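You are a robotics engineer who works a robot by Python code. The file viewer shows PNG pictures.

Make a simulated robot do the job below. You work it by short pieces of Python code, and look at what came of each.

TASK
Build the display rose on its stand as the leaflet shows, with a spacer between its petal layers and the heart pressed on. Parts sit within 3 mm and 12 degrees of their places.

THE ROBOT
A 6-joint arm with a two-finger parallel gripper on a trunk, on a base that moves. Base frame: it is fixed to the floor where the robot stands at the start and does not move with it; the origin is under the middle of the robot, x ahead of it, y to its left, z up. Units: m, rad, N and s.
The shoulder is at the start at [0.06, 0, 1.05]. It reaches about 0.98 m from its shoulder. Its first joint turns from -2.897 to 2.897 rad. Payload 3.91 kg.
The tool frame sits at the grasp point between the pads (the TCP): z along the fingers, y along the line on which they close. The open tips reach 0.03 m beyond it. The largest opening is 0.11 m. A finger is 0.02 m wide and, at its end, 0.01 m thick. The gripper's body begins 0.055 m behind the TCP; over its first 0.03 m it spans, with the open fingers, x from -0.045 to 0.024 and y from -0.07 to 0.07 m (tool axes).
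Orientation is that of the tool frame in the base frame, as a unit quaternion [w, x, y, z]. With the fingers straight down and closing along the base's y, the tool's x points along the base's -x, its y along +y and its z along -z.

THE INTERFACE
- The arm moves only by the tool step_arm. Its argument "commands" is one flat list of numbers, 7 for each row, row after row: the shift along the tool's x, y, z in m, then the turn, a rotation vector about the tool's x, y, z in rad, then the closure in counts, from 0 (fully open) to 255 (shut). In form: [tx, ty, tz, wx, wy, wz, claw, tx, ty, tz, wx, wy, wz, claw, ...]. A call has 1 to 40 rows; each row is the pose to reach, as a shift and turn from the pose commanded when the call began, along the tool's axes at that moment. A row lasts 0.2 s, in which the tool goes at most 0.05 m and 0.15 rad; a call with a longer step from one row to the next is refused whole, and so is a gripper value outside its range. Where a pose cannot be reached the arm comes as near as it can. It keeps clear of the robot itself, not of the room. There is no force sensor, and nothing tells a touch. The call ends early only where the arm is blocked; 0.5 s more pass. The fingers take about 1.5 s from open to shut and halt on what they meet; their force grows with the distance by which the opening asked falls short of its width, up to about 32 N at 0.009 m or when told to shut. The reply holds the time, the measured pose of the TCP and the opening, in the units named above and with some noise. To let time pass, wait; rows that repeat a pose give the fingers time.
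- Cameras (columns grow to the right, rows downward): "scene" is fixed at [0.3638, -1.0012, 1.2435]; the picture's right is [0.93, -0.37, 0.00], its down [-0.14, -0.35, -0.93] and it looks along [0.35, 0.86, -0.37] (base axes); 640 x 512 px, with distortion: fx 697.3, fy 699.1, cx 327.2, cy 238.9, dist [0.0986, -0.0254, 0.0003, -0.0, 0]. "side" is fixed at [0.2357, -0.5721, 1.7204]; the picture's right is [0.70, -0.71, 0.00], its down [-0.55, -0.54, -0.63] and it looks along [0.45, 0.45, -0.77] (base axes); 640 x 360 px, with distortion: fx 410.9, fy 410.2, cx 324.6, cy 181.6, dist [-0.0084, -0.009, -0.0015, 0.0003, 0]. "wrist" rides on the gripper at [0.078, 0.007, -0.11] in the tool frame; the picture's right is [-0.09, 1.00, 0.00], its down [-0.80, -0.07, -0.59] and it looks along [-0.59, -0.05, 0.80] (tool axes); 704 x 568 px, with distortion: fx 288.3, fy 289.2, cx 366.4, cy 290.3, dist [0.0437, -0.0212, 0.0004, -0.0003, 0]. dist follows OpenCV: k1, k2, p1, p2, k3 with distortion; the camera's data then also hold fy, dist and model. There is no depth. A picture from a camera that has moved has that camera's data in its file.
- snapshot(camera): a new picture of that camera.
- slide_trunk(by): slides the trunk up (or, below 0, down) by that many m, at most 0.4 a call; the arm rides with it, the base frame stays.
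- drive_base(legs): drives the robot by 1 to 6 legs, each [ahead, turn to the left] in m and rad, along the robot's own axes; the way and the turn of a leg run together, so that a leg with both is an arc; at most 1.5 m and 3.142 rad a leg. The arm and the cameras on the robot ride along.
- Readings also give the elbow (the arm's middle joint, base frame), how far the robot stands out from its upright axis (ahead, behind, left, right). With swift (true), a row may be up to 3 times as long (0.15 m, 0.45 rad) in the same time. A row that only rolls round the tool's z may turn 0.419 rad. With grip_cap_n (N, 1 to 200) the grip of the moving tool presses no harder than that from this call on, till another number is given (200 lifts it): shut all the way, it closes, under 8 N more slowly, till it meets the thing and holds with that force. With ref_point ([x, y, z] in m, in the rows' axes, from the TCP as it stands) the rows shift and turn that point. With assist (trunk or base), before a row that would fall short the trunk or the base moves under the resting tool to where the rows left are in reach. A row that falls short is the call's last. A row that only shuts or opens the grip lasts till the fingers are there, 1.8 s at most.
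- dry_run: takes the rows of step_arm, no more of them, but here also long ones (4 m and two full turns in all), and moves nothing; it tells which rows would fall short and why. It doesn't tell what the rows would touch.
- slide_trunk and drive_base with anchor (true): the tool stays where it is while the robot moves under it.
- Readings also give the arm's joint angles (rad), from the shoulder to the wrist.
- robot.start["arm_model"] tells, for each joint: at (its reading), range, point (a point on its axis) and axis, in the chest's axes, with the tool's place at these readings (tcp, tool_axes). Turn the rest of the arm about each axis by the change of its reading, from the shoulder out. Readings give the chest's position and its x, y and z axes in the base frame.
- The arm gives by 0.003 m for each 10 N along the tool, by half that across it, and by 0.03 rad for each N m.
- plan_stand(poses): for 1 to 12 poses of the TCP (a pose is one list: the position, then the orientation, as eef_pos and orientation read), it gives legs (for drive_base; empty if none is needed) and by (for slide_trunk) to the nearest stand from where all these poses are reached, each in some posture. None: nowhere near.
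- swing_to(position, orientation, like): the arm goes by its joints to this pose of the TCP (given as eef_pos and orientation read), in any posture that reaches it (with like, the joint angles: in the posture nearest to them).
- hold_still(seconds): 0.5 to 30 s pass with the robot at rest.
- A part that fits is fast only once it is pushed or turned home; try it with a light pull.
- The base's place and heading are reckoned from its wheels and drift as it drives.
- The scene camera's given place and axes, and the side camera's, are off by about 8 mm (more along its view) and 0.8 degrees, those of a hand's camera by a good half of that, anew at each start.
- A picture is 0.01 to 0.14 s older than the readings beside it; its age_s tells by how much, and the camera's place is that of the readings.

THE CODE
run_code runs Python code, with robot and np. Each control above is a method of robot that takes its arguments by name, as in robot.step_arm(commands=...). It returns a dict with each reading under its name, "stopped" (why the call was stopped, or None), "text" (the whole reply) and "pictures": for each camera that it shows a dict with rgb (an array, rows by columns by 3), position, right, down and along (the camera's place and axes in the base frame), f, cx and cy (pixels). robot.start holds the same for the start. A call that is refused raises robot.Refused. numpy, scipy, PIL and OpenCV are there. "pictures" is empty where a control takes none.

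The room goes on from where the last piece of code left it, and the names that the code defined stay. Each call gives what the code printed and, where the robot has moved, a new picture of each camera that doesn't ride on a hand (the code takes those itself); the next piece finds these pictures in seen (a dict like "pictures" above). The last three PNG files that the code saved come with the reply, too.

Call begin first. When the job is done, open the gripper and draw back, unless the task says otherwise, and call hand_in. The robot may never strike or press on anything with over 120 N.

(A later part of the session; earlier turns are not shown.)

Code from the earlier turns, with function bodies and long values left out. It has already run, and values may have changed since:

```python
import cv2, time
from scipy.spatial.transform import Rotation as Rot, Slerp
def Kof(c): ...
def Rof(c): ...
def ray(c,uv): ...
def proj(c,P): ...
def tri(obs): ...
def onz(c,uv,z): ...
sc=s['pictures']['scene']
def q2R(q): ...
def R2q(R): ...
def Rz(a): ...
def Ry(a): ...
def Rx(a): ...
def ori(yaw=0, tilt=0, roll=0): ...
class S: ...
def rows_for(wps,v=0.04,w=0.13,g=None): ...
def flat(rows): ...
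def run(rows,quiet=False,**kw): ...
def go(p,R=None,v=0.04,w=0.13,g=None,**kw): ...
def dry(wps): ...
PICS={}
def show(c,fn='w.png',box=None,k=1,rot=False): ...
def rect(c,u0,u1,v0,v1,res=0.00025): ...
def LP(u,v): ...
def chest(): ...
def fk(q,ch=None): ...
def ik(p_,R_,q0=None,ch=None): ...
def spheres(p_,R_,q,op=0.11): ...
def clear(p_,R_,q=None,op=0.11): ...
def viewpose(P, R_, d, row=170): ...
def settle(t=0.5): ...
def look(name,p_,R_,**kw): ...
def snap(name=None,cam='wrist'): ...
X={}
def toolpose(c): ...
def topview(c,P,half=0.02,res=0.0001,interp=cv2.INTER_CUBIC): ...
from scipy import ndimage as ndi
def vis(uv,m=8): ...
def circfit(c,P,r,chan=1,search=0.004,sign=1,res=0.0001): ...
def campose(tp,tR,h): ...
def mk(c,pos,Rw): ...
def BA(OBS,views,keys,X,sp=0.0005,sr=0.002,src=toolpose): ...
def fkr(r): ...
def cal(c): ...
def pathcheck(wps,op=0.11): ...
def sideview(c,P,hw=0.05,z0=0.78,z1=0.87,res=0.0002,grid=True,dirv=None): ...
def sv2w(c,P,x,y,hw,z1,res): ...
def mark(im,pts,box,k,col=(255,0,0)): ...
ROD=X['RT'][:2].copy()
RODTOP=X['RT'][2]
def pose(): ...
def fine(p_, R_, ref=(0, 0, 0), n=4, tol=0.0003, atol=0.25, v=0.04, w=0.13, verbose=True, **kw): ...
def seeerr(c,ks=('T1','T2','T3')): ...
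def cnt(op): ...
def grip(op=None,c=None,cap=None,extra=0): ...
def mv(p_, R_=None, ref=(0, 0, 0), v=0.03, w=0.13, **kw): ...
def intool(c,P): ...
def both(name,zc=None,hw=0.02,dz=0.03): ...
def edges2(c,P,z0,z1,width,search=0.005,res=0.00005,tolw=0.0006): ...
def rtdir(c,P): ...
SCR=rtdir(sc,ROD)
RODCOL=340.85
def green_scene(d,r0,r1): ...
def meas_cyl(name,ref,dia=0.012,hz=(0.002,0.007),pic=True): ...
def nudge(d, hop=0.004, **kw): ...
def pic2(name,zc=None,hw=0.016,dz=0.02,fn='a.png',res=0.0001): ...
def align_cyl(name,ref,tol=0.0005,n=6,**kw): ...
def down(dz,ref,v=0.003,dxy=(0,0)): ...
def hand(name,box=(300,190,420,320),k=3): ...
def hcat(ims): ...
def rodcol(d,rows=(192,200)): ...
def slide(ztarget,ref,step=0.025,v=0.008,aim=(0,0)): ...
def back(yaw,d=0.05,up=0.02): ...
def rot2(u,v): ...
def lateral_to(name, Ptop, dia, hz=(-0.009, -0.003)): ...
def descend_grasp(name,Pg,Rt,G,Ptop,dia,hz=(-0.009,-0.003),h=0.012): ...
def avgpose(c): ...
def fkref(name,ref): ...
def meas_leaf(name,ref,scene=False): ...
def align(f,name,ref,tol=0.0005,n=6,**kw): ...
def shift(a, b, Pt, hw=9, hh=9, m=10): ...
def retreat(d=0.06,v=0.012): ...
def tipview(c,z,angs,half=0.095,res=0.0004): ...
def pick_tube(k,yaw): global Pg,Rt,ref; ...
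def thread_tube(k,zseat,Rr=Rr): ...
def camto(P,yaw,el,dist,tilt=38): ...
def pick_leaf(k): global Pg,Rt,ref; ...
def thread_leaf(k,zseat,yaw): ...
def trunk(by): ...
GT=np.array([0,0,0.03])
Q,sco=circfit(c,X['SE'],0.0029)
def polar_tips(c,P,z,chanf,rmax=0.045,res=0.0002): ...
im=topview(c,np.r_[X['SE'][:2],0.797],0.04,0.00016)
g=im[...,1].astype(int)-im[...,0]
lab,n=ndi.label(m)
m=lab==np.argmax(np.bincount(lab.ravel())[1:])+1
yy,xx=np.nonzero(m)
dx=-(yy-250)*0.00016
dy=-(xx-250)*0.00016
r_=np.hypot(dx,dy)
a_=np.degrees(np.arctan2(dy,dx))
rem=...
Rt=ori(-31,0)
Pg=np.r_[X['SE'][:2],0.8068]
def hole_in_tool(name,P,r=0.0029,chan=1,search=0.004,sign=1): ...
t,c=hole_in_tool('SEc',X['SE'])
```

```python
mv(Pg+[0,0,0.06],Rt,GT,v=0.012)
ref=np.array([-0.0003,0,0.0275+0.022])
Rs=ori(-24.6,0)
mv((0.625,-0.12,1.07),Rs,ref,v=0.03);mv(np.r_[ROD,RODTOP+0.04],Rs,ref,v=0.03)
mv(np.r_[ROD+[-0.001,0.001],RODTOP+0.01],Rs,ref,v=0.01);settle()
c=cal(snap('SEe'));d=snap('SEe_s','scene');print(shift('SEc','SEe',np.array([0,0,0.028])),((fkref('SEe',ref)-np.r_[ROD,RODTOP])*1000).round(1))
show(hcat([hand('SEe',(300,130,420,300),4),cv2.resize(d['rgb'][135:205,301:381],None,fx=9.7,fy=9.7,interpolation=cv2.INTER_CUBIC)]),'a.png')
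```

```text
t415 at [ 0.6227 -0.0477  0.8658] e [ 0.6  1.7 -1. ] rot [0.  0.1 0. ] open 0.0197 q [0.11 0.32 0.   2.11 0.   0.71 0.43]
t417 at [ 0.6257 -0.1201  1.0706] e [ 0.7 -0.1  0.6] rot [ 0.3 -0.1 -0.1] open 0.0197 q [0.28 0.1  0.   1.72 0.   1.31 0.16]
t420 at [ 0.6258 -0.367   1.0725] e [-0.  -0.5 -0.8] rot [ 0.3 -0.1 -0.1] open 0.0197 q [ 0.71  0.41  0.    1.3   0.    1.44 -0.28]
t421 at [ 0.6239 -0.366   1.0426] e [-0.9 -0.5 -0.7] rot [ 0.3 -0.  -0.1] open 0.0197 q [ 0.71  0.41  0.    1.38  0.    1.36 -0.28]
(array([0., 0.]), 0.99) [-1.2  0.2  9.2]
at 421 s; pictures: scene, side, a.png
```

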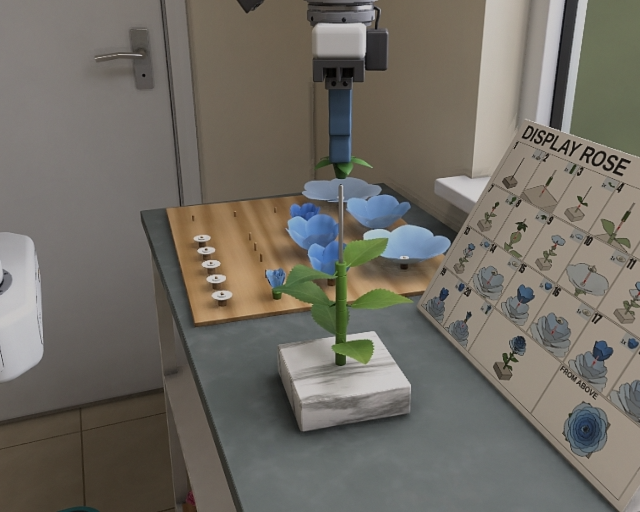

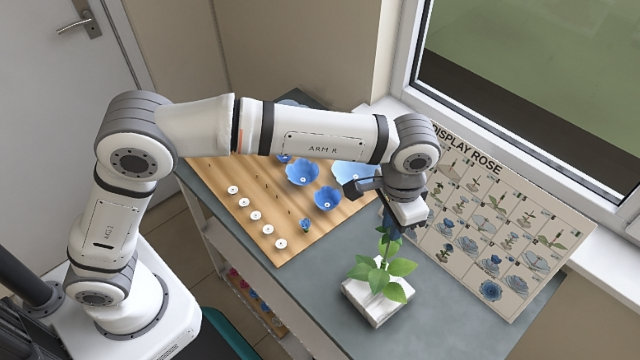

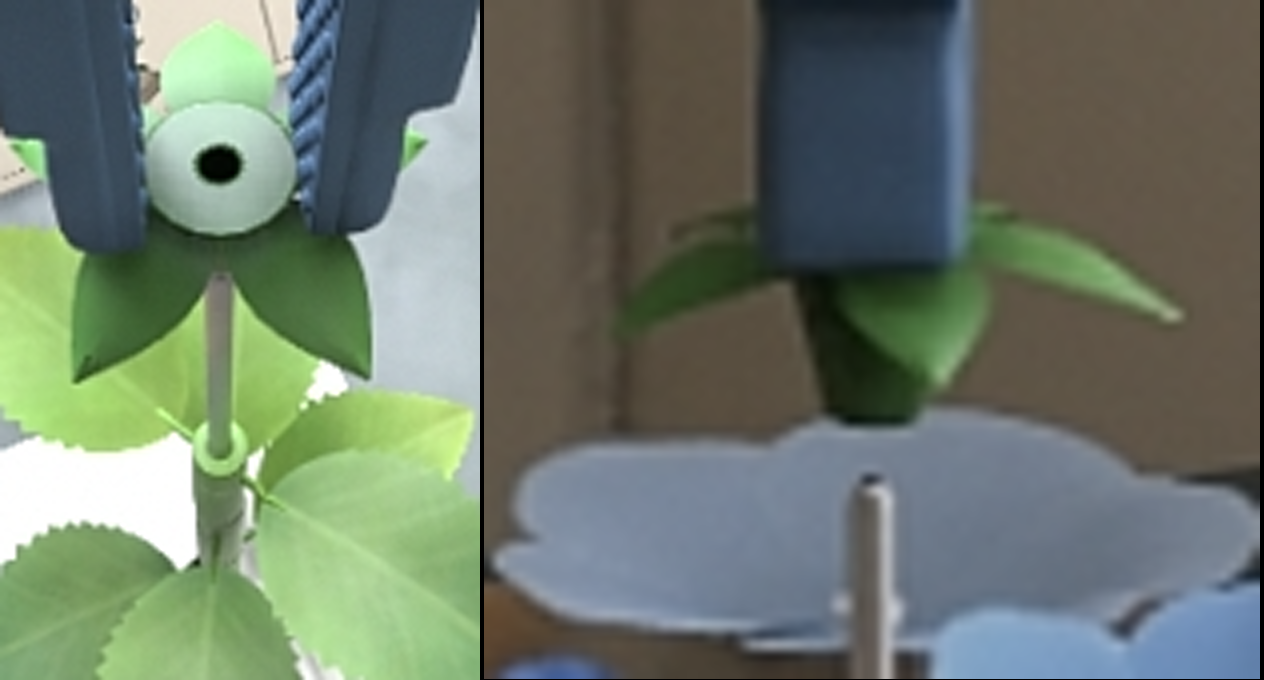

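```python
def meas_sepal(name,ref):
    c=cal(snap(name));d=snap(name+'_s','scene');P=np.r_[ROD,RODTOP];F=fkref(name,ref);zb=F[2]
    ur,wr=edges2(c,P,RODTOP-0.035,RODTOP-0.012,0.005,0.003)
    Q,sco=circfit(c,c['tp']+c['tR']@np.array([0,0,0.028]),0.0029,res=0.00005);rt=rtdir(c,P)
    Qb=Q+c['tR'][:,2]*0.022;up=(Qb[:2]-ROD)@rt
    row=184.5-(zb-RODTOP)/0.00108;r1=int(round(row+0.8));col,wc=green_scene(d,r1-2,r1)
    e=np.linalg.solve(np.array([rt,SCR]),[up-ur,(col-RODCOL)*0.00103])
    print('scene w %.1f wrist rod %.2f part %.2f (w %.1f) -> e'%(wc,ur*1e3,up*1e3,wr*1e3),(e*1000).round(2),'fk e',((F-P)*1000).round(1));return e
down(0.003,ref);settle()
ok=align(meas_sepal,'SEf',ref);print(ok)
if ok:
    P=pose()[0]+pose()[1]@ref
    down(P[2]-RODTOP+0.004,ref);settle();snap('SEg');d=snap('SEg_s','scene');print(shift('SEf','SEg',np.array([0,0,0.028]),16,16))
    show(hcat([hand('SEf',(300,170,420,300),3),hand('SEg',(300,170,420,300),3),cv2.resize(d['rgb'][150:205,301:381],None,fx=7,fy=7,interpolation=cv2.INTER_CUBIC)]),'a.png')
```

```text
t422 ref-rod [-1.9  0.5  5.9] z 1.0392 fk-cmd [ 0.5 -0.5 -1.1] [ 0.3 -0.1 -0.1] open 0.0197
scene w 10.8 wrist rod 0.38 part 0.26 (w 4.8) -> e [-0.23  0.26] fk e [-1.7  0.5  5.7]
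True
t424 ref-rod [-1.8  1.2 -3.6] z 1.0297 fk-cmd [ 0.7  0.2 -0.6] [ 0.3 -0.  -0.1] open 0.0197
(array([0., 0.]), 0.98)
at 424 s; pictures: scene, side, a.png
```

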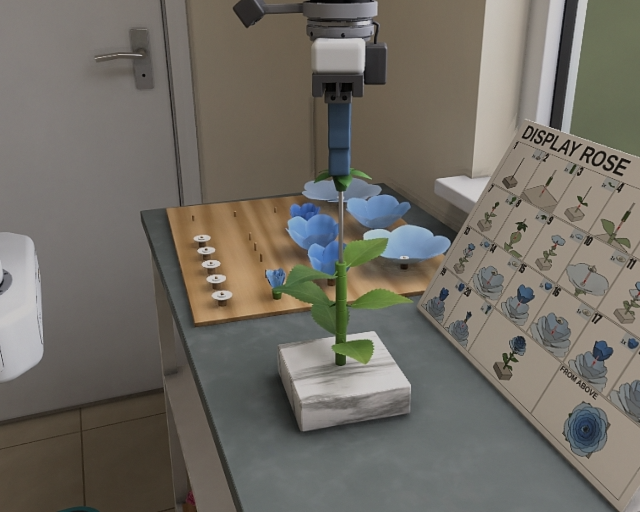

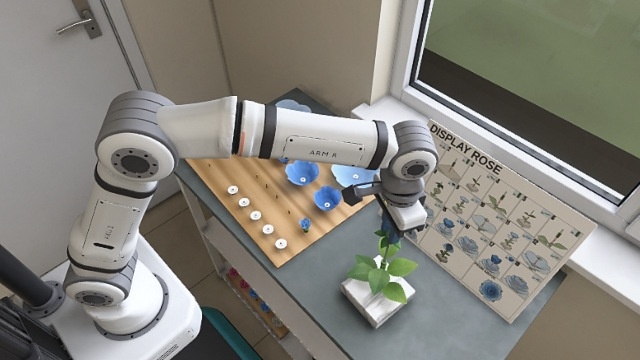

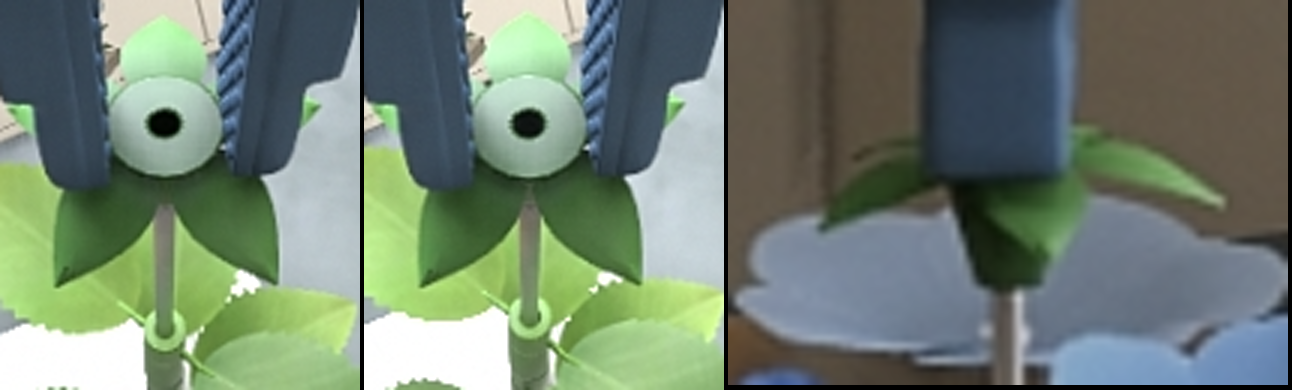

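```python
slide(1.005,ref,step=0.013,v=0.004,aim=(-0.0011,0.0006))
slide(0.953,ref,aim=(-0.0007,0.0004));settle();c=cal(snap('SEh'));d=snap('SEh_s','scene');print(rodcol(d))
show(hcat([hand('SEh',(300,170,420,300),3),cv2.resize(d['rgb'][220:280,301:381],None,fx=7,fy=7,interpolation=cv2.INTER_CUBIC)]),'a.png')
```

```text
t426 ref-rod [ -0.6   0.7 -17. ] z 1.0162 fk-cmd [ 1.1 -0.  -1.1] [ 0.5 -0.2 -0.2] open 0.0001
t427 ref-rod [ -1.1   0.3 -19. ] z 1.0143 fk-cmd [0.7 0.1 8.2] [-0.1 -0.5 -0.3] open 0.0001
LAG
STOPPED time: 428.6
eef_pos: [0.628, -0.3687, 1.0633]
orientation: [0.014, 0.216, 0.976, -0.006]
opening: 0.0001
joint angles: [0.709, 0.419, 0.0, 1.442, 0.002, 1.251, -0.274]
elbow: [0.347, -0.1313, 1.3422]
joints allow a turn about the tool's z of: [3.142, -2.618]
trunk travel left (down, up): [-0.415, 0.195]
robot x, y, heading: [0.1337, -0.003, 0.006]
stands out: [0.544, 0.26, 0.263, 0.429]
chest position: [0.1343, 0.0005, 0.9891]
chest axes: [[1.0, 0.0012, 0.0004], [-0.0012, 1.0, -0.0002], [-0.0004, 0.0002, 1.0]]
stopped in row 5: the arm was blocked; the commanded pose is now the measured one
Traceback (most recent call last):
  File "code62", line 3, in <module>
    slide(0.953,ref,aim=(-0.0007,0.0004));settle();c=cal(snap('SEh'));d=snap('SEh_s','scene');print(rodcol(d))
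    ~~~~~^^^^^^^^^^^^^^^^^^^^^^^^^^^^^^^^
  File "code34", line 10, in slide
    P2,lag=down(dz,ref,v,np.clip(-0.6*e,-0.0007,0.0007))
           ~~~~^^^^^^^^^^^^^^^^^^^^^^^^^^^^^^^^^^^^^^^^^
  File "code33", line 3, in down
    p1=S.p+np.array([dxy[0],dxy[1],-dz]);run(rows_for([(p1,None)],v)+[(p1,S.R,S.g)],quiet=True)
                                         ~~~^^^^^^^^^^^^^^^^^^^^^^^^^^^^^^^^^^^^^^^^^^^^^^^^^^^
  File "code3", line 38, in run
    print('STOPPED',r['text']); S.p=np.array(r['eef_pos']);S.R=q2R(r['orientation']); raise RuntimeError('stopped')
                                                                                      ^^^^^^^^^^^^^^^^^^^^^^^^^^^^^
RuntimeError: stopped
at 429 s; pictures: scene, side
```

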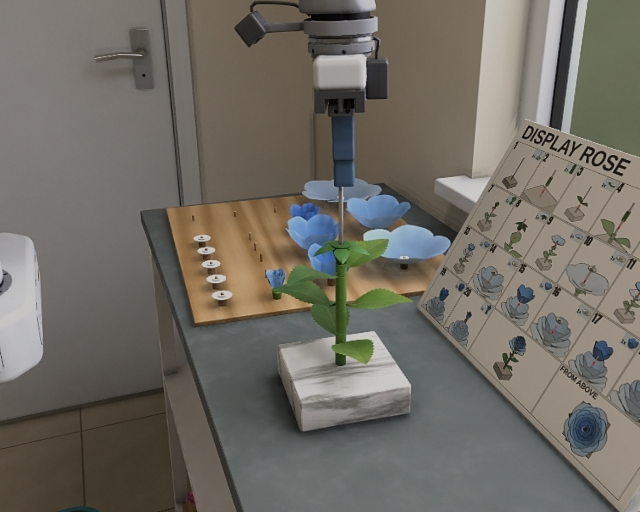

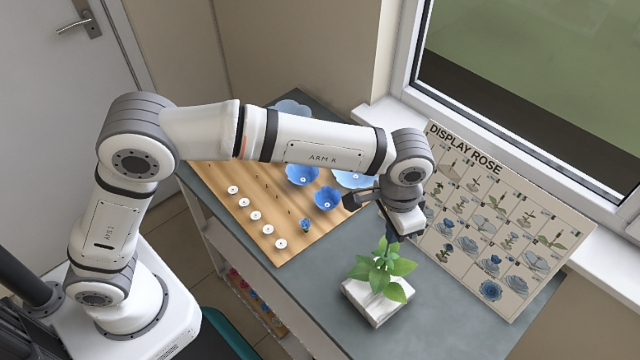

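```python
S.last=robot.hold_still(seconds=0.5)
print(pose()[0])
go(S.p+[0,0,0.03],v=0.008)
def down(dz,ref,v=0.003,dxy=(0,0),maxlag=0.0035):
    op0=S.last['opening'];lag0=(pose()[0]-S.p)[2]
    p1=S.p+np.array([dxy[0],dxy[1],-dz]);run(rows_for([(p1,None)],v)+[(p1,S.R,S.g)],quiet=True)
    tp,tR=pose();P=tp+tR@ref;lag=(tp-S.p)*1000
    print('t%.0f'%S.last['time'],'ref-rod',((P-np.r_[ROD,RODTOP])*1000).round(1),'z %.4f'%P[2],'fk-cmd',lag.round(1),np.degrees(Rot.from_matrix(tR@S.R.T).as_rotvec()).round(1),'open',S.last['opening'])
    if abs(S.last['opening']-op0)>0.0015: raise RuntimeError('grip changed')
    if lag[2]/1000>maxlag:
        go(S.p+[0,0,lag[2]/1000+0.001],v=0.004,quiet=True);raise RuntimeError('lag')
    return P,lag
grip(0.11,extra=1)
mv((0.665,-0.385,1.075),ori(-24.6,0),GT);settle();c=cal(snap('SEk'));d=snap('SEk_s','scene');print(rodcol(d))
show(hcat([tipview(c,0.954,[-24.6+72*k for k in range(5)],0.05,0.0002),cv2.resize(d['rgb'][175:385,271:421],None,fx=3,fy=3,interpolation=cv2.INTER_CUBIC),cv2.resize(sc['rgb'][175:385,271:421],None,fx=3,fy=3,interpolation=cv2.INTER_CUBIC)]),'a.png')
```

```text
[ 0.6271 -0.369   1.0641]
t430.3 pos [ 0.6276 -0.3692  1.0911] err mm [-0.4 -0.5 -2.2] deg [0.16 0.2  0.11] open 0.0001 q [ 0.71  0.41  0.    1.39  0.    1.32 -0.27]
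grip 0 opening 0.11
t433 at [ 0.6619 -0.3867  1.0714] e [-3.1 -1.7 -3.6] rot [0.2 0.  0.1] open 0.11 q [ 0.69  0.53  0.    1.17  0.    1.45 -0.26]
[122. 120. 119. 121. 130. 112.  89.  89. 112. 184. 151. 118. 115. 117. 117. 119. 125.]
at 434 s; pictures: scene, side, a.png
```

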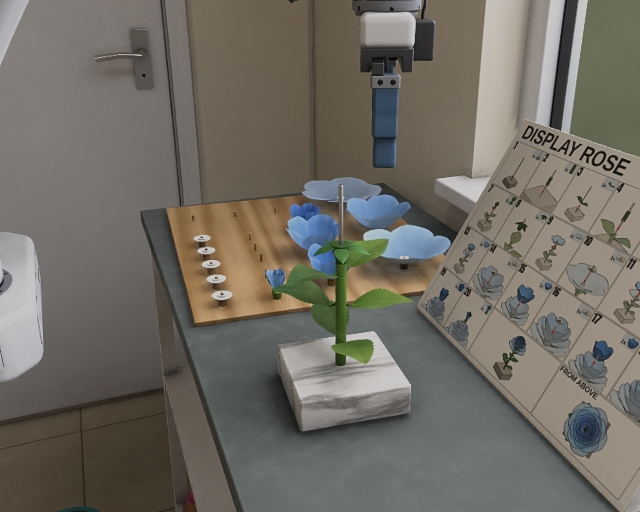

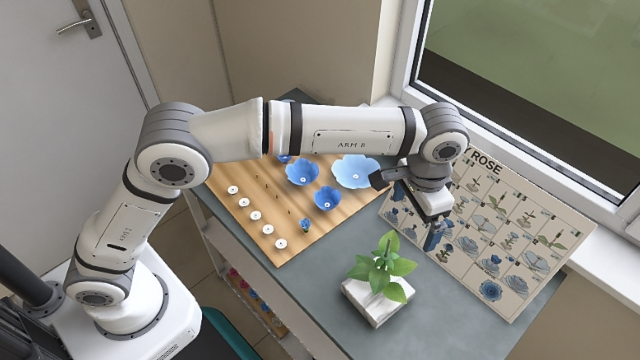

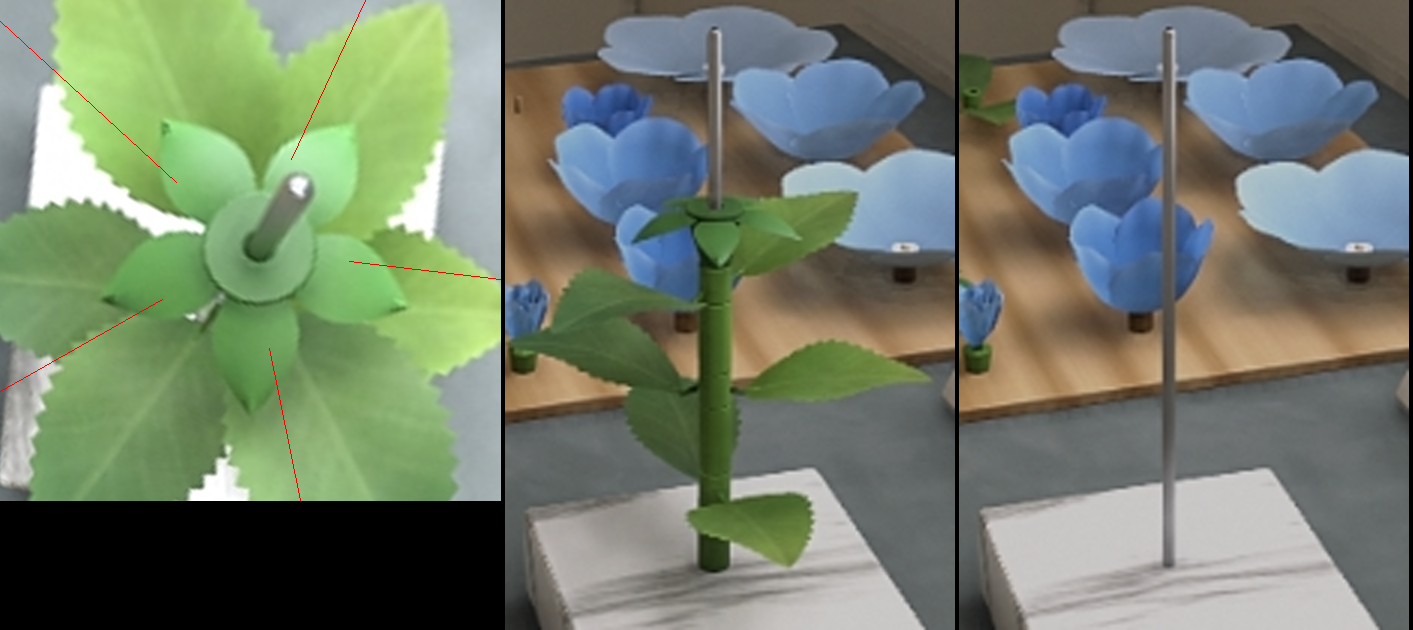

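```python
S.off=np.array([-0.001,-0.001,-0.003])
_mv=mv
def mv(p_,R_=None,ref=(0,0,0),v=0.03,w=0.13,learn=0.4,**kw):
    e=_mv(p_,R_,ref,v,w,**kw);S.off=S.off+learn*np.clip(e,-0.003,0.003);return e
def tipcen(c,P):
    im=topview(c,P,0.005,0.00005).astype(float).min(2);w_=np.clip(im-max(200,im.max()-35),0,None);
    if w_.sum()==0: return None
    yy,xx=np.mgrid[:im.shape[0],:im.shape[1]];return np.array([P[0]-((w_*yy).sum()/w_.sum()-100)*0.00005,P[1]-((w_*xx).sum()/w_.sum()-100)*0.00005,P[2]])
A=[];b=[]
for i,(yaw,dx) in enumerate([(-25,0),(20,0),(65,0),(-70,0),(-115,0)]):
    mv(np.r_[ROD,1.05],ori(yaw,0),GT);settle();c=cal(snap('RR%d'%i));P=np.r_[ROD,RODTOP]
    u,w_=edges2(c,P,RODTOP-0.03,RODTOP-0.006,0.005,0.003);A.append(rtdir(c,P));b.append(u);print('   lateral %.2f w %.1f'%(u*1e3,w_*1e3),(tipcen(c,P)-P)*1000)
sol=np.linalg.lstsq(np.c_[np.array(A),np.ones(5)],np.array(b),rcond=None)[0];print('rod shift',sol*1000)
c=cal('RR1')
show(hcat([tipview(cal('RR1'),z,[a,a+180],0.095,0.0004) for z,a in[(0.9445,23.4),(0.9025,-36.6),(0.861,-96.6)]]),'a.png')
```

```text
t435 at [ 0.6254 -0.3672  1.0488] e [-0.5 -0.7 -1.2] rot [ 0.2  0.  -0. ] open 0.11 q [ 0.71  0.42  0.    1.4   0.    1.32 -0.27]
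   lateral -0.30 w 4.9 [-0.383   0.6739  0.    ]
t437 at [ 0.6269 -0.3648  1.0496] e [ 1.1  1.7 -0.4] rot [0.2 0.3 0.1] open 0.11 q [ 0.7   0.42  0.    1.4   0.    1.33 -1.05]
   lateral -0.50 w 4.8 [-0.4978  0.3173  0.    ]
t439 at [ 0.6259 -0.3661  1.051 ] e [0.  0.4 1. ] rot [0.4 0.2 0. ] open 0.11 q [ 0.71  0.42  0.    1.39  0.    1.34 -1.84]
   lateral 0.40 w 4.8 [ 0.5777 -1.4042  0.    ]
t444 at [ 0.6266 -0.3667  1.0504] e [ 0.8 -0.2  0.4] rot [ 0.2  0.  -0.1] open 0.11 q [0.71 0.42 0.   1.39 0.   1.33 0.52]
   lateral 0.33 w 5.0 [-0.2432  0.6166  0.    ]
t446 at [ 0.6246 -0.3662  1.0501] e [-1.3  0.3  0.1] rot [ 0.3  0.  -0.1] open 0.11 q [0.71 0.42 0.   1.4  0.   1.33 1.3 ]
   lateral -0.20 w 5.1 [1.1233 1.2046 0.    ]
rod shift [0.1891 0.3037 0.1181]
at 447 s; pictures: scene, side, a.png
```

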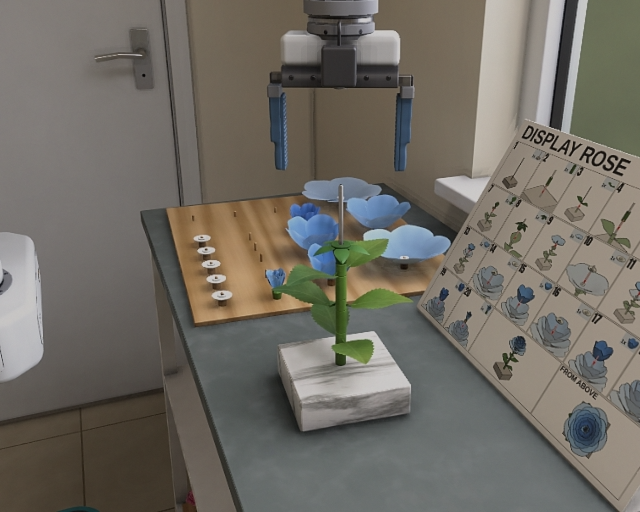

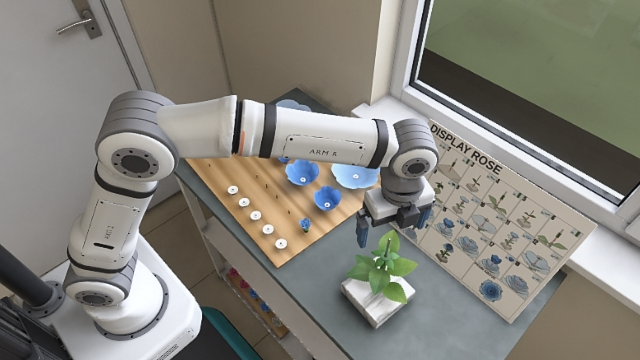

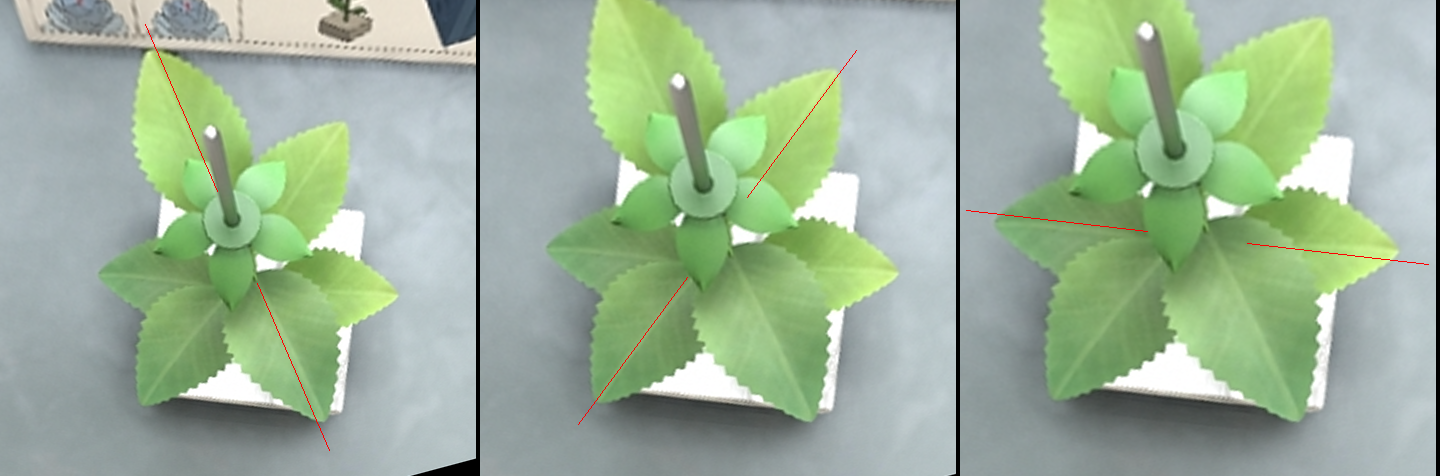

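```python
S.R=Rot.from_rotvec(np.radians([0.25,0.1,0])).as_matrix()@S.R
ROD=ROD+[0.0001,0.0002]
ob=[]
for i in range(5):
    c=cal('RR%d'%i);Q,sco=circfit(c,np.r_[ROD,0.9665],0.0107,chan=2,sign=-1,search=0.003);ob.append((c,proj(c,Q)))
print(tri(ob))
Rt=ori(-37.5,0)
mv(np.r_[ROD,1.05],Rt,GT);grip(0.032)
mv(np.r_[ROD,1.0],Rt,GT,v=0.012);mv(np.r_[ROD,0.974],Rt,GT,v=0.008);settle()
t,c=hole_in_tool('SEm',np.r_[ROD,0.9665],r=0.0107,chan=2,sign=-1)
show(hcat([hand('SEm',(270,140,450,320),3),cv2.resize(snap(None,'scene')['rgb'][150:270,301:381],None,fx=4.5,fy=4.5,interpolation=cv2.INTER_CUBIC)]),'a.png')
```

```text
(array([ 0.6265, -0.3664,  0.9653]), [0.00014085020707904145, 0.00041678731207296817, 0.0005450470423319397, 0.0006001107559707422, 0.00025128246776018494])
t450 at [ 0.6266 -0.366   1.0504] e [0.6 0.3 0.4] rot [ 0.1  0.1 -0. ] open 0.11 q [ 0.7   0.42  0.    1.4   0.    1.33 -0.05]
grip 181 opening 0.032
t456 at [ 0.6257 -0.3667  1.0001] e [-0.2 -0.4  0.1] rot [-0.1 -0.1 -0. ] open 0.032 q [ 0.71  0.44  0.    1.5   0.    1.2  -0.05]
t458 at [ 0.6255 -0.3665  0.9731] e [-0.4 -0.2 -0.9] rot [-0.  -0.1 -0. ] open 0.032 q [ 0.71  0.46  0.    1.54  0.    1.14 -0.05]
seen off [1.2 0.2 0. ] in tool [-0.3  0.2 37.4] score 38
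at 458 s; pictures: scene, side, a.png
```

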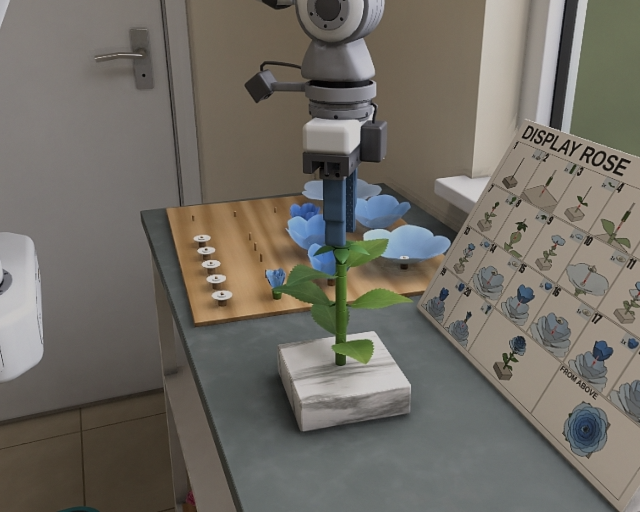

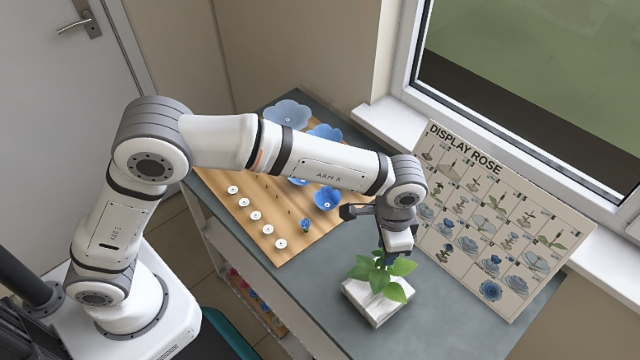

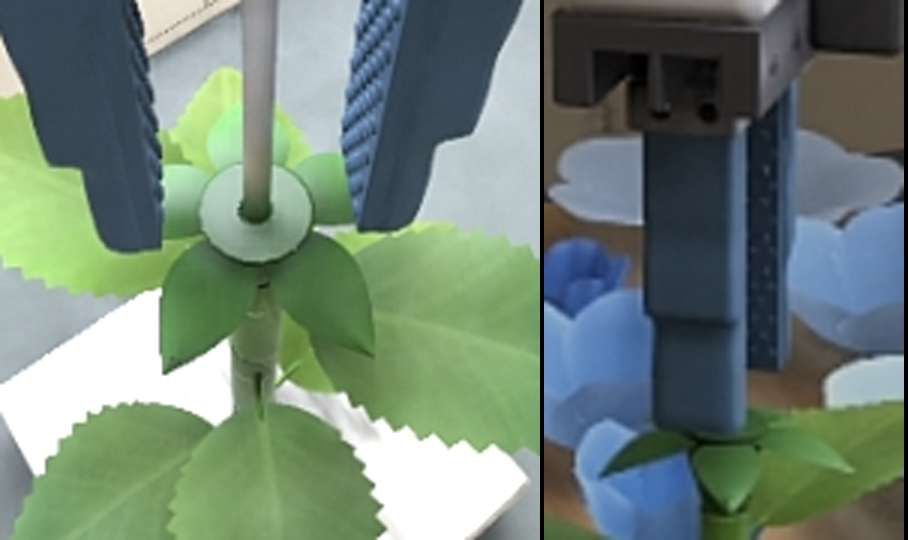

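```python
down(pose()[0][2]-0.03-0.9632,GT,v=0.002);settle()
t,c=hole_in_tool('SEn',np.r_[ROD,0.9658],r=0.0107,chan=2,sign=-1)
grip(0.018,extra=2);settle();snap('SEo')
if S.last['opening']>0.0188:
    Rn=Rz(13.5)@S.R
    run(rows_for([(S.p+[0,0,0.0006],Rn)],w=0.04)+[(S.p+[0,0,0.0006],Rn,S.g)]);settle();snap('SEp')
grip(0.032,extra=1);settle();snap('SEq')
mv(np.r_[ROD,1.05],ori(-24.6,0),GT,v=0.012);settle();c=cal(snap('SEr'))
show(hcat([hand('SE'+x,(300,170,420,300),2) for x in 'nopq' if 'SE'+x in PICS]+[tipview(c,0.953,[-24.6+72*k for k in range(5)]+[23.4,203.4],0.09,0.0004)]),'a.png')
```

```text
t460 ref-rod [  0.7   0.3 -69.5] z 0.9637 fk-cmd [-0.1 -0.1 -2.4] [-0.1 -0.1 -0. ] open 0.032
seen off [0.4 0.6 0. ] in tool [ 0.4  0.1 28. ] score 39
grip 213 opening 0.0199
t464.1 pos [ 0.6257 -0.3672  0.9958] err mm [-1.  -1.3 -1. ] deg [-0.05 -0.22 -0.13] open 0.0199 q [ 0.71  0.47  0.    1.55  0.    1.12 -0.28]
grip 181 opening 0.0319
t468 at [ 0.6263 -0.3671  1.0489] e [ 0.4 -0.7 -1.1] rot [-0.1 -0.1  0.4] open 0.032 q [ 0.71  0.42  0.    1.4   0.    1.32 -0.28]
at 469 s; pictures: scene, side, a.png
```

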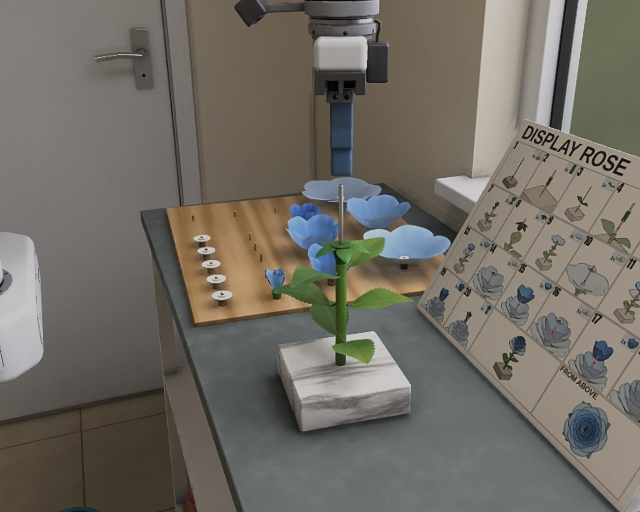

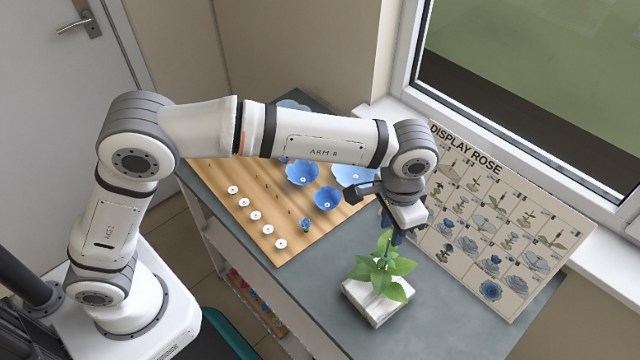

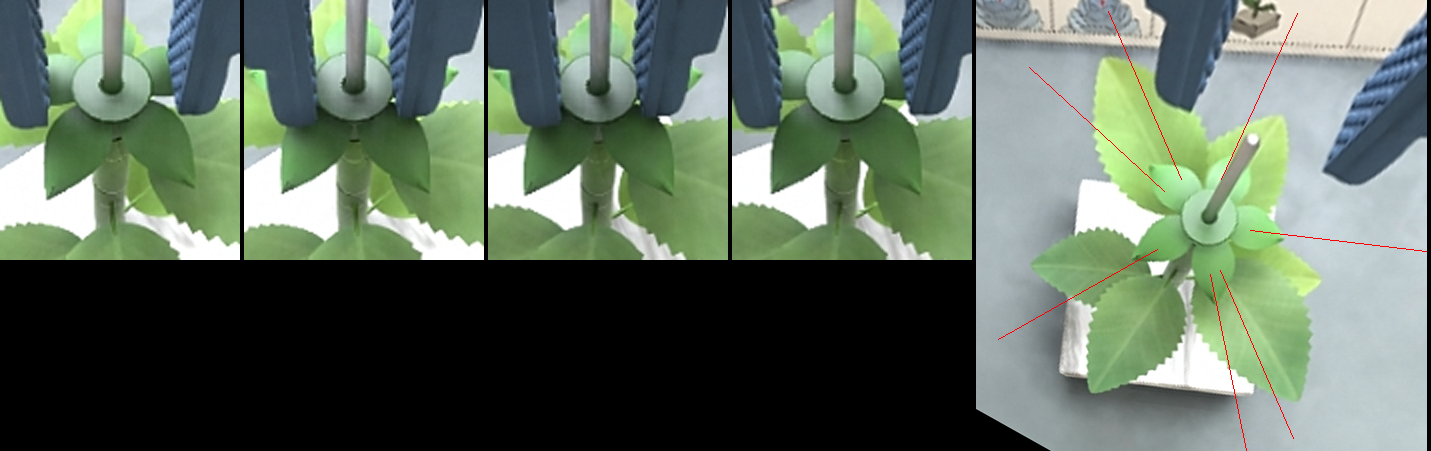

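```python
def polar(a,r,z): return np.r_[ROD+r*np.array([np.cos(np.radians(a)),np.sin(np.radians(a))]),z]
grip(0.056)
Rt=ori(23.4,0)
mv(polar(203.4,0.072,1.05),Rt,GT);mv(polar(203.4,0.072,0.975),Rt,GT,v=0.015);settle();c=cal(snap('L3a'))
im=topview(c,np.r_[ROD,0.947],0.1,0.0003).copy()
for sy in(-0.028,0.028):
    q=[polar(203.4,0.072,0)[:2]+Rt[:2,:2]@np.array(v) for v in[(-0.01,sy),(0.01,sy),(0.01,sy*1.36),(-0.01,sy*1.36)]]
    cv2.polylines(im,[np.array([[(0.1-(p_[1]-ROD[1]))/0.0003,(0.1-(p_[0]-ROD[0]))/0.0003] for p_ in q]).astype(np.int32)],True,(255,0,0),1)
show(im,'a.png')
```

```text
grip 125 opening 0.056
t472 at [ 0.5607 -0.3951  1.051 ] e [ 0.8 -0.2  1. ] rot [-0.1 -0.1  0.1] open 0.056 q [ 0.83  0.35  0.    1.5   0.    1.29 -1.23]
t473 at [ 0.5604 -0.3948  0.9747] e [ 0.6  0.1 -0.3] rot [0.  0.  0.1] open 0.056 q [ 0.83  0.4   0.    1.64  0.    1.1  -1.23]
at 474 s; pictures: scene, side, a.png
```

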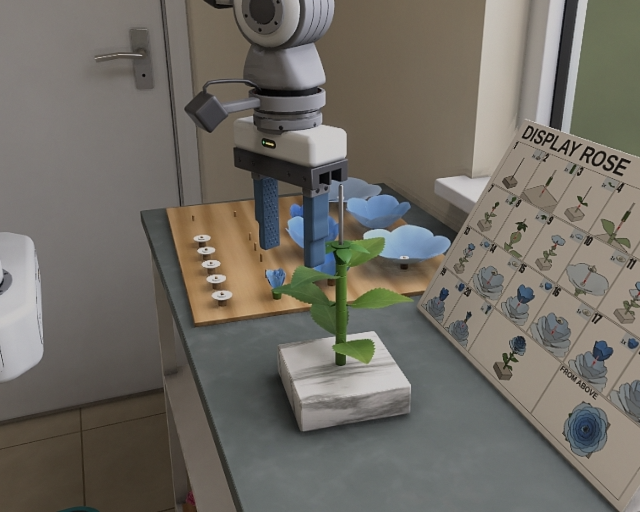

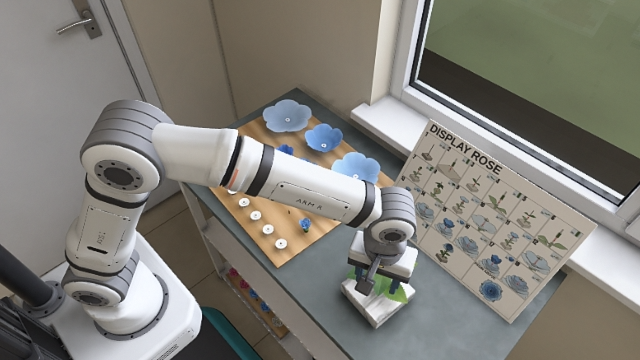

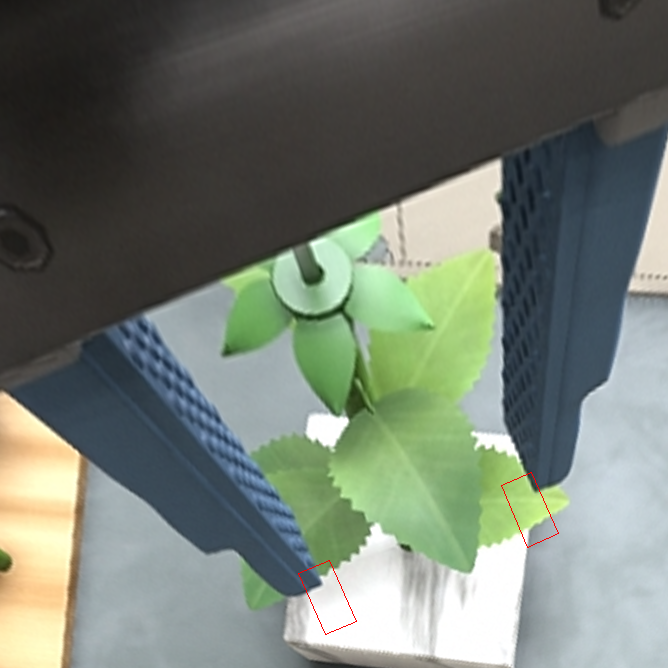

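```python
mv(polar(203.4,0.072,0.937),Rt,GT,v=0.008);settle();snap('L3b')
for op in(0.051,0.047,0.043,0.039,0.035,0.031):
    run([(S.p,S.R,cnt(op))]*2,quiet=True,grip_cap_n=4)
settle();print(S.last['opening']);snap('L3c')
grip(0.056,extra=1);mv(polar(203.4,0.072,1.05),Rt,GT,v=0.015)
mv(np.r_[ROD+[0.055,0.02],1.055],ori(20,0),GT);settle();c=cal(snap('L3d'))
def sepal_angle(c):
    return tipview(c,0.953,[-24.6+72*k for k in range(5)],0.045,0.0002)
show(hcat([hand('L3b',(260,150,460,340),2),hand('L3c',(260,150,460,340),2),sepal_angle(c),tipview(c,0.946,[23.4,203.4],0.095,0.0004)]),'a.png')
```

```text
t475 at [ 0.5596 -0.394   0.9368] e [-0.3  0.9 -0.2] rot [0.  0.  0.1] open 0.056 q [ 0.83  0.43  0.    1.7   0.    1.01 -1.23]
0.031
grip 125 opening 0.0561
t485 at [ 0.5596 -0.3953  1.0503] e [-0.3 -0.4  0.3] rot [-0.1  0.1  0. ] open 0.0561 q [ 0.83  0.35  0.    1.51 -0.    1.29 -1.23]
t486 at [ 0.6796 -0.345   1.0567] e [-1.4  1.3  1.7] rot [ 0.1 -0.   0.3] open 0.0561 q [ 0.62  0.5   0.    1.26  0.    1.39 -0.97]
at 487 s; pictures: scene, side, a.png
```

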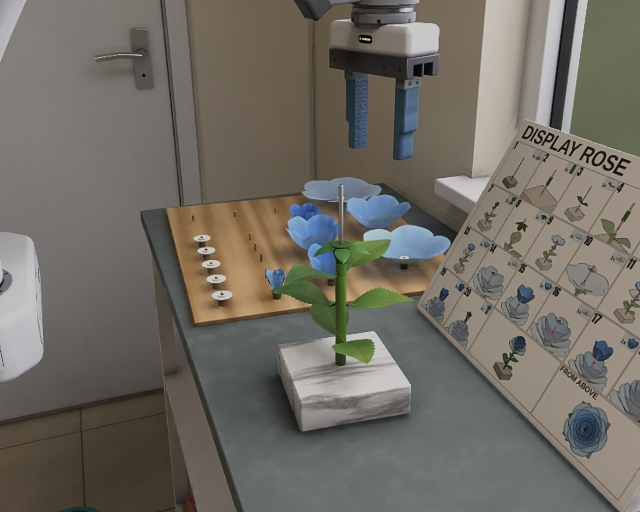

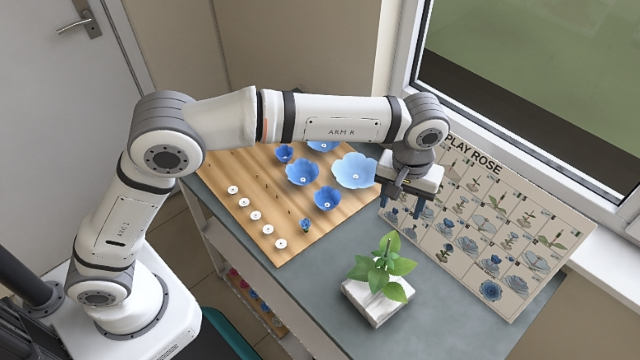

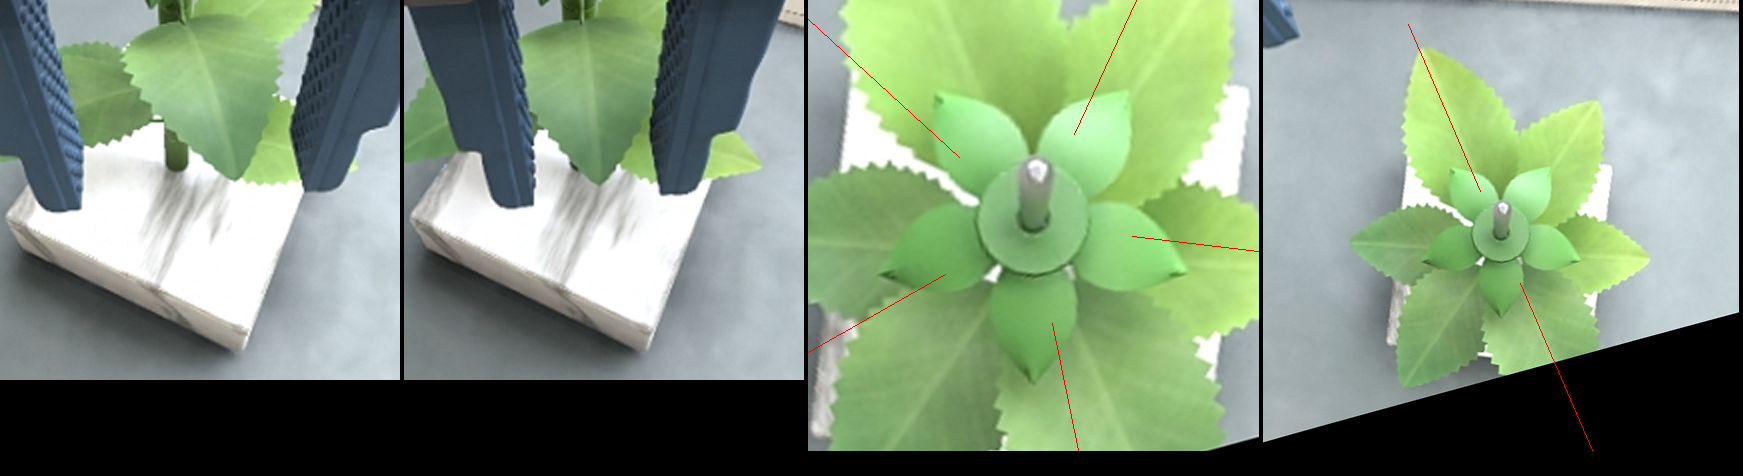

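```python
Rt=ori(-36,0)
mv(np.r_[ROD,1.055],Rt,GT);grip(0.032,cap=12)
mv(np.r_[ROD,1.0],Rt,GT,v=0.012);mv(np.r_[ROD,0.972],Rt,GT,v=0.008);settle()
t,c=hole_in_tool('SEm',np.r_[ROD,0.9658],r=0.0107,chan=2,sign=-1);assert abs(t[1])<0.0012
down(pose()[0][2]-0.03-0.9628,GT,v=0.002,dxy=(c['tR'][:2,1]*t[1]));settle()
t,c=hole_in_tool('SEn',np.r_[ROD,0.9658],r=0.0107,chan=2,sign=-1)
grip(0.018,extra=2);settle();snap('SEo')
go(S.p+[0,0,0.0035],v=0.0012);settle();snap('SEp')
show(hcat([hand('SE'+x,(300,170,420,300),3) for x in 'nop']),'a.png')
```

```text
t489 at [ 0.6266 -0.3666  1.0554] e [ 0.7 -0.3  0.4] rot [-0.  -0.3  0.2] open 0.0561 q [ 0.71  0.42  0.    1.39  0.    1.33 -0.08]
grip 181 opening 0.0321
t493 at [ 0.6262 -0.3662  0.9994] e [ 0.2  0.2 -0.6] rot [-0.  -0.3  0.2] open 0.0321 q [ 0.71  0.44  0.    1.5   0.    1.2  -0.08]
t494 at [ 0.627  -0.3669  0.9709] e [ 1.  -0.5 -1.1] rot [ 0.1 -0.2  0.2] open 0.0321 q [ 0.71  0.47  0.    1.54  0.    1.13 -0.08]
seen off [ 0.4 -0.5  0. ] in tool [ 0.5 -0.4 36.4] score 42
t496 ref-rod [ -0.3  -1.  -69.3] z 0.9640 fk-cmd [-0.8 -0.8 -1.4] [ 0.  -0.2  0.2] open 0.0321
seen off [-0.5  0.   0. ] in tool [ 0.8  0.7 28.1] score 36
grip 213 opening 0.02
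t499.2 pos [ 0.6246 -0.367   0.997 ] err mm [-1.8 -0.5 -1.9] deg [-0.18 -0.18  0.25] open 0.02 q [ 0.71  0.47  0.    1.55  0.    1.12 -0.08]
at 500 s; pictures: scene, side, a.png
```

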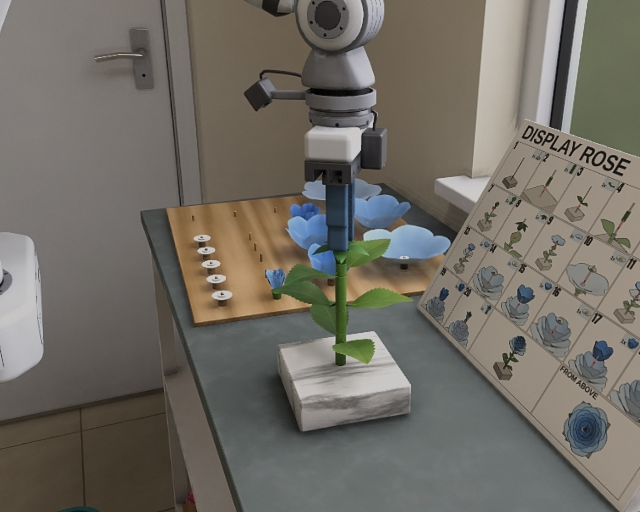

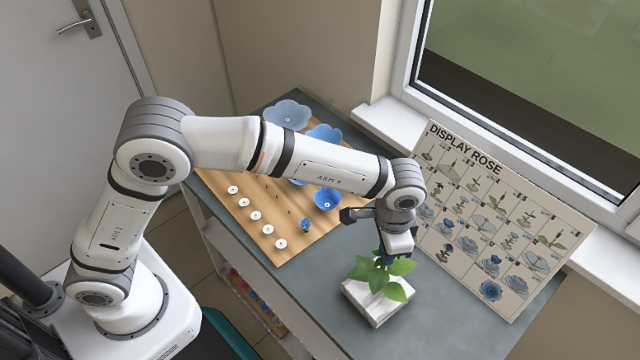

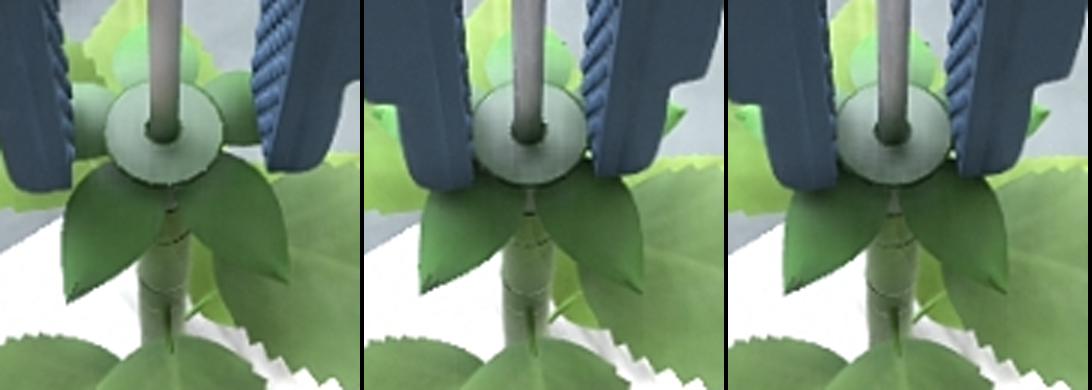

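```python
Rn=Rz(16)@S.R
run(rows_for([(S.p,Rn)],w=0.04)+[(S.p,Rn,S.g)]);print(S.last['opening'])
go(S.p-[0,0,0.002],v=0.001)
grip(0.032,extra=1);settle()
mv(np.r_[ROD,1.055],ori(-20,0),GT,v=0.012)
mv(np.r_[ROD+[0.045,0.016],1.065],ori(20,0),GT);settle();c=cal(snap('L3d'))
show(hcat([sepal_angle(c),tipview(c,0.946,[23.4,203.4],0.095,0.0004)]),'a.png')
```

```text
t501.6 pos [ 0.6248 -0.3669  0.997 ] err mm [-1.6 -0.4 -1.9] deg [-0.02 -0.11  0.19] open 0.02 q [ 0.71  0.47  0.    1.55  0.    1.12 -0.36]
0.02
t502.2 pos [ 0.6258 -0.3677  0.996 ] err mm [-0.6 -1.2 -0.9] deg [-0.04 -0.23 -0.04] open 0.02 q [ 0.71  0.47  0.    1.55  0.    1.12 -0.36]
grip 181 opening 0.0316
t506 at [ 0.6257 -0.3669  1.0566] e [-0.3 -0.6  1.6] rot [ 0.1 -0.1  0.1] open 0.0316 q [ 0.71  0.42  0.    1.39  0.    1.34 -0.36]
t507 at [ 0.6713 -0.3512  1.0673] e [ 0.3 -0.9  2.3] rot [-0.   0.1  0.2] open 0.0316 q [ 0.64  0.48  0.    1.25 -0.    1.4  -0.99]
at 508 s; pictures: scene, side, a.png
```

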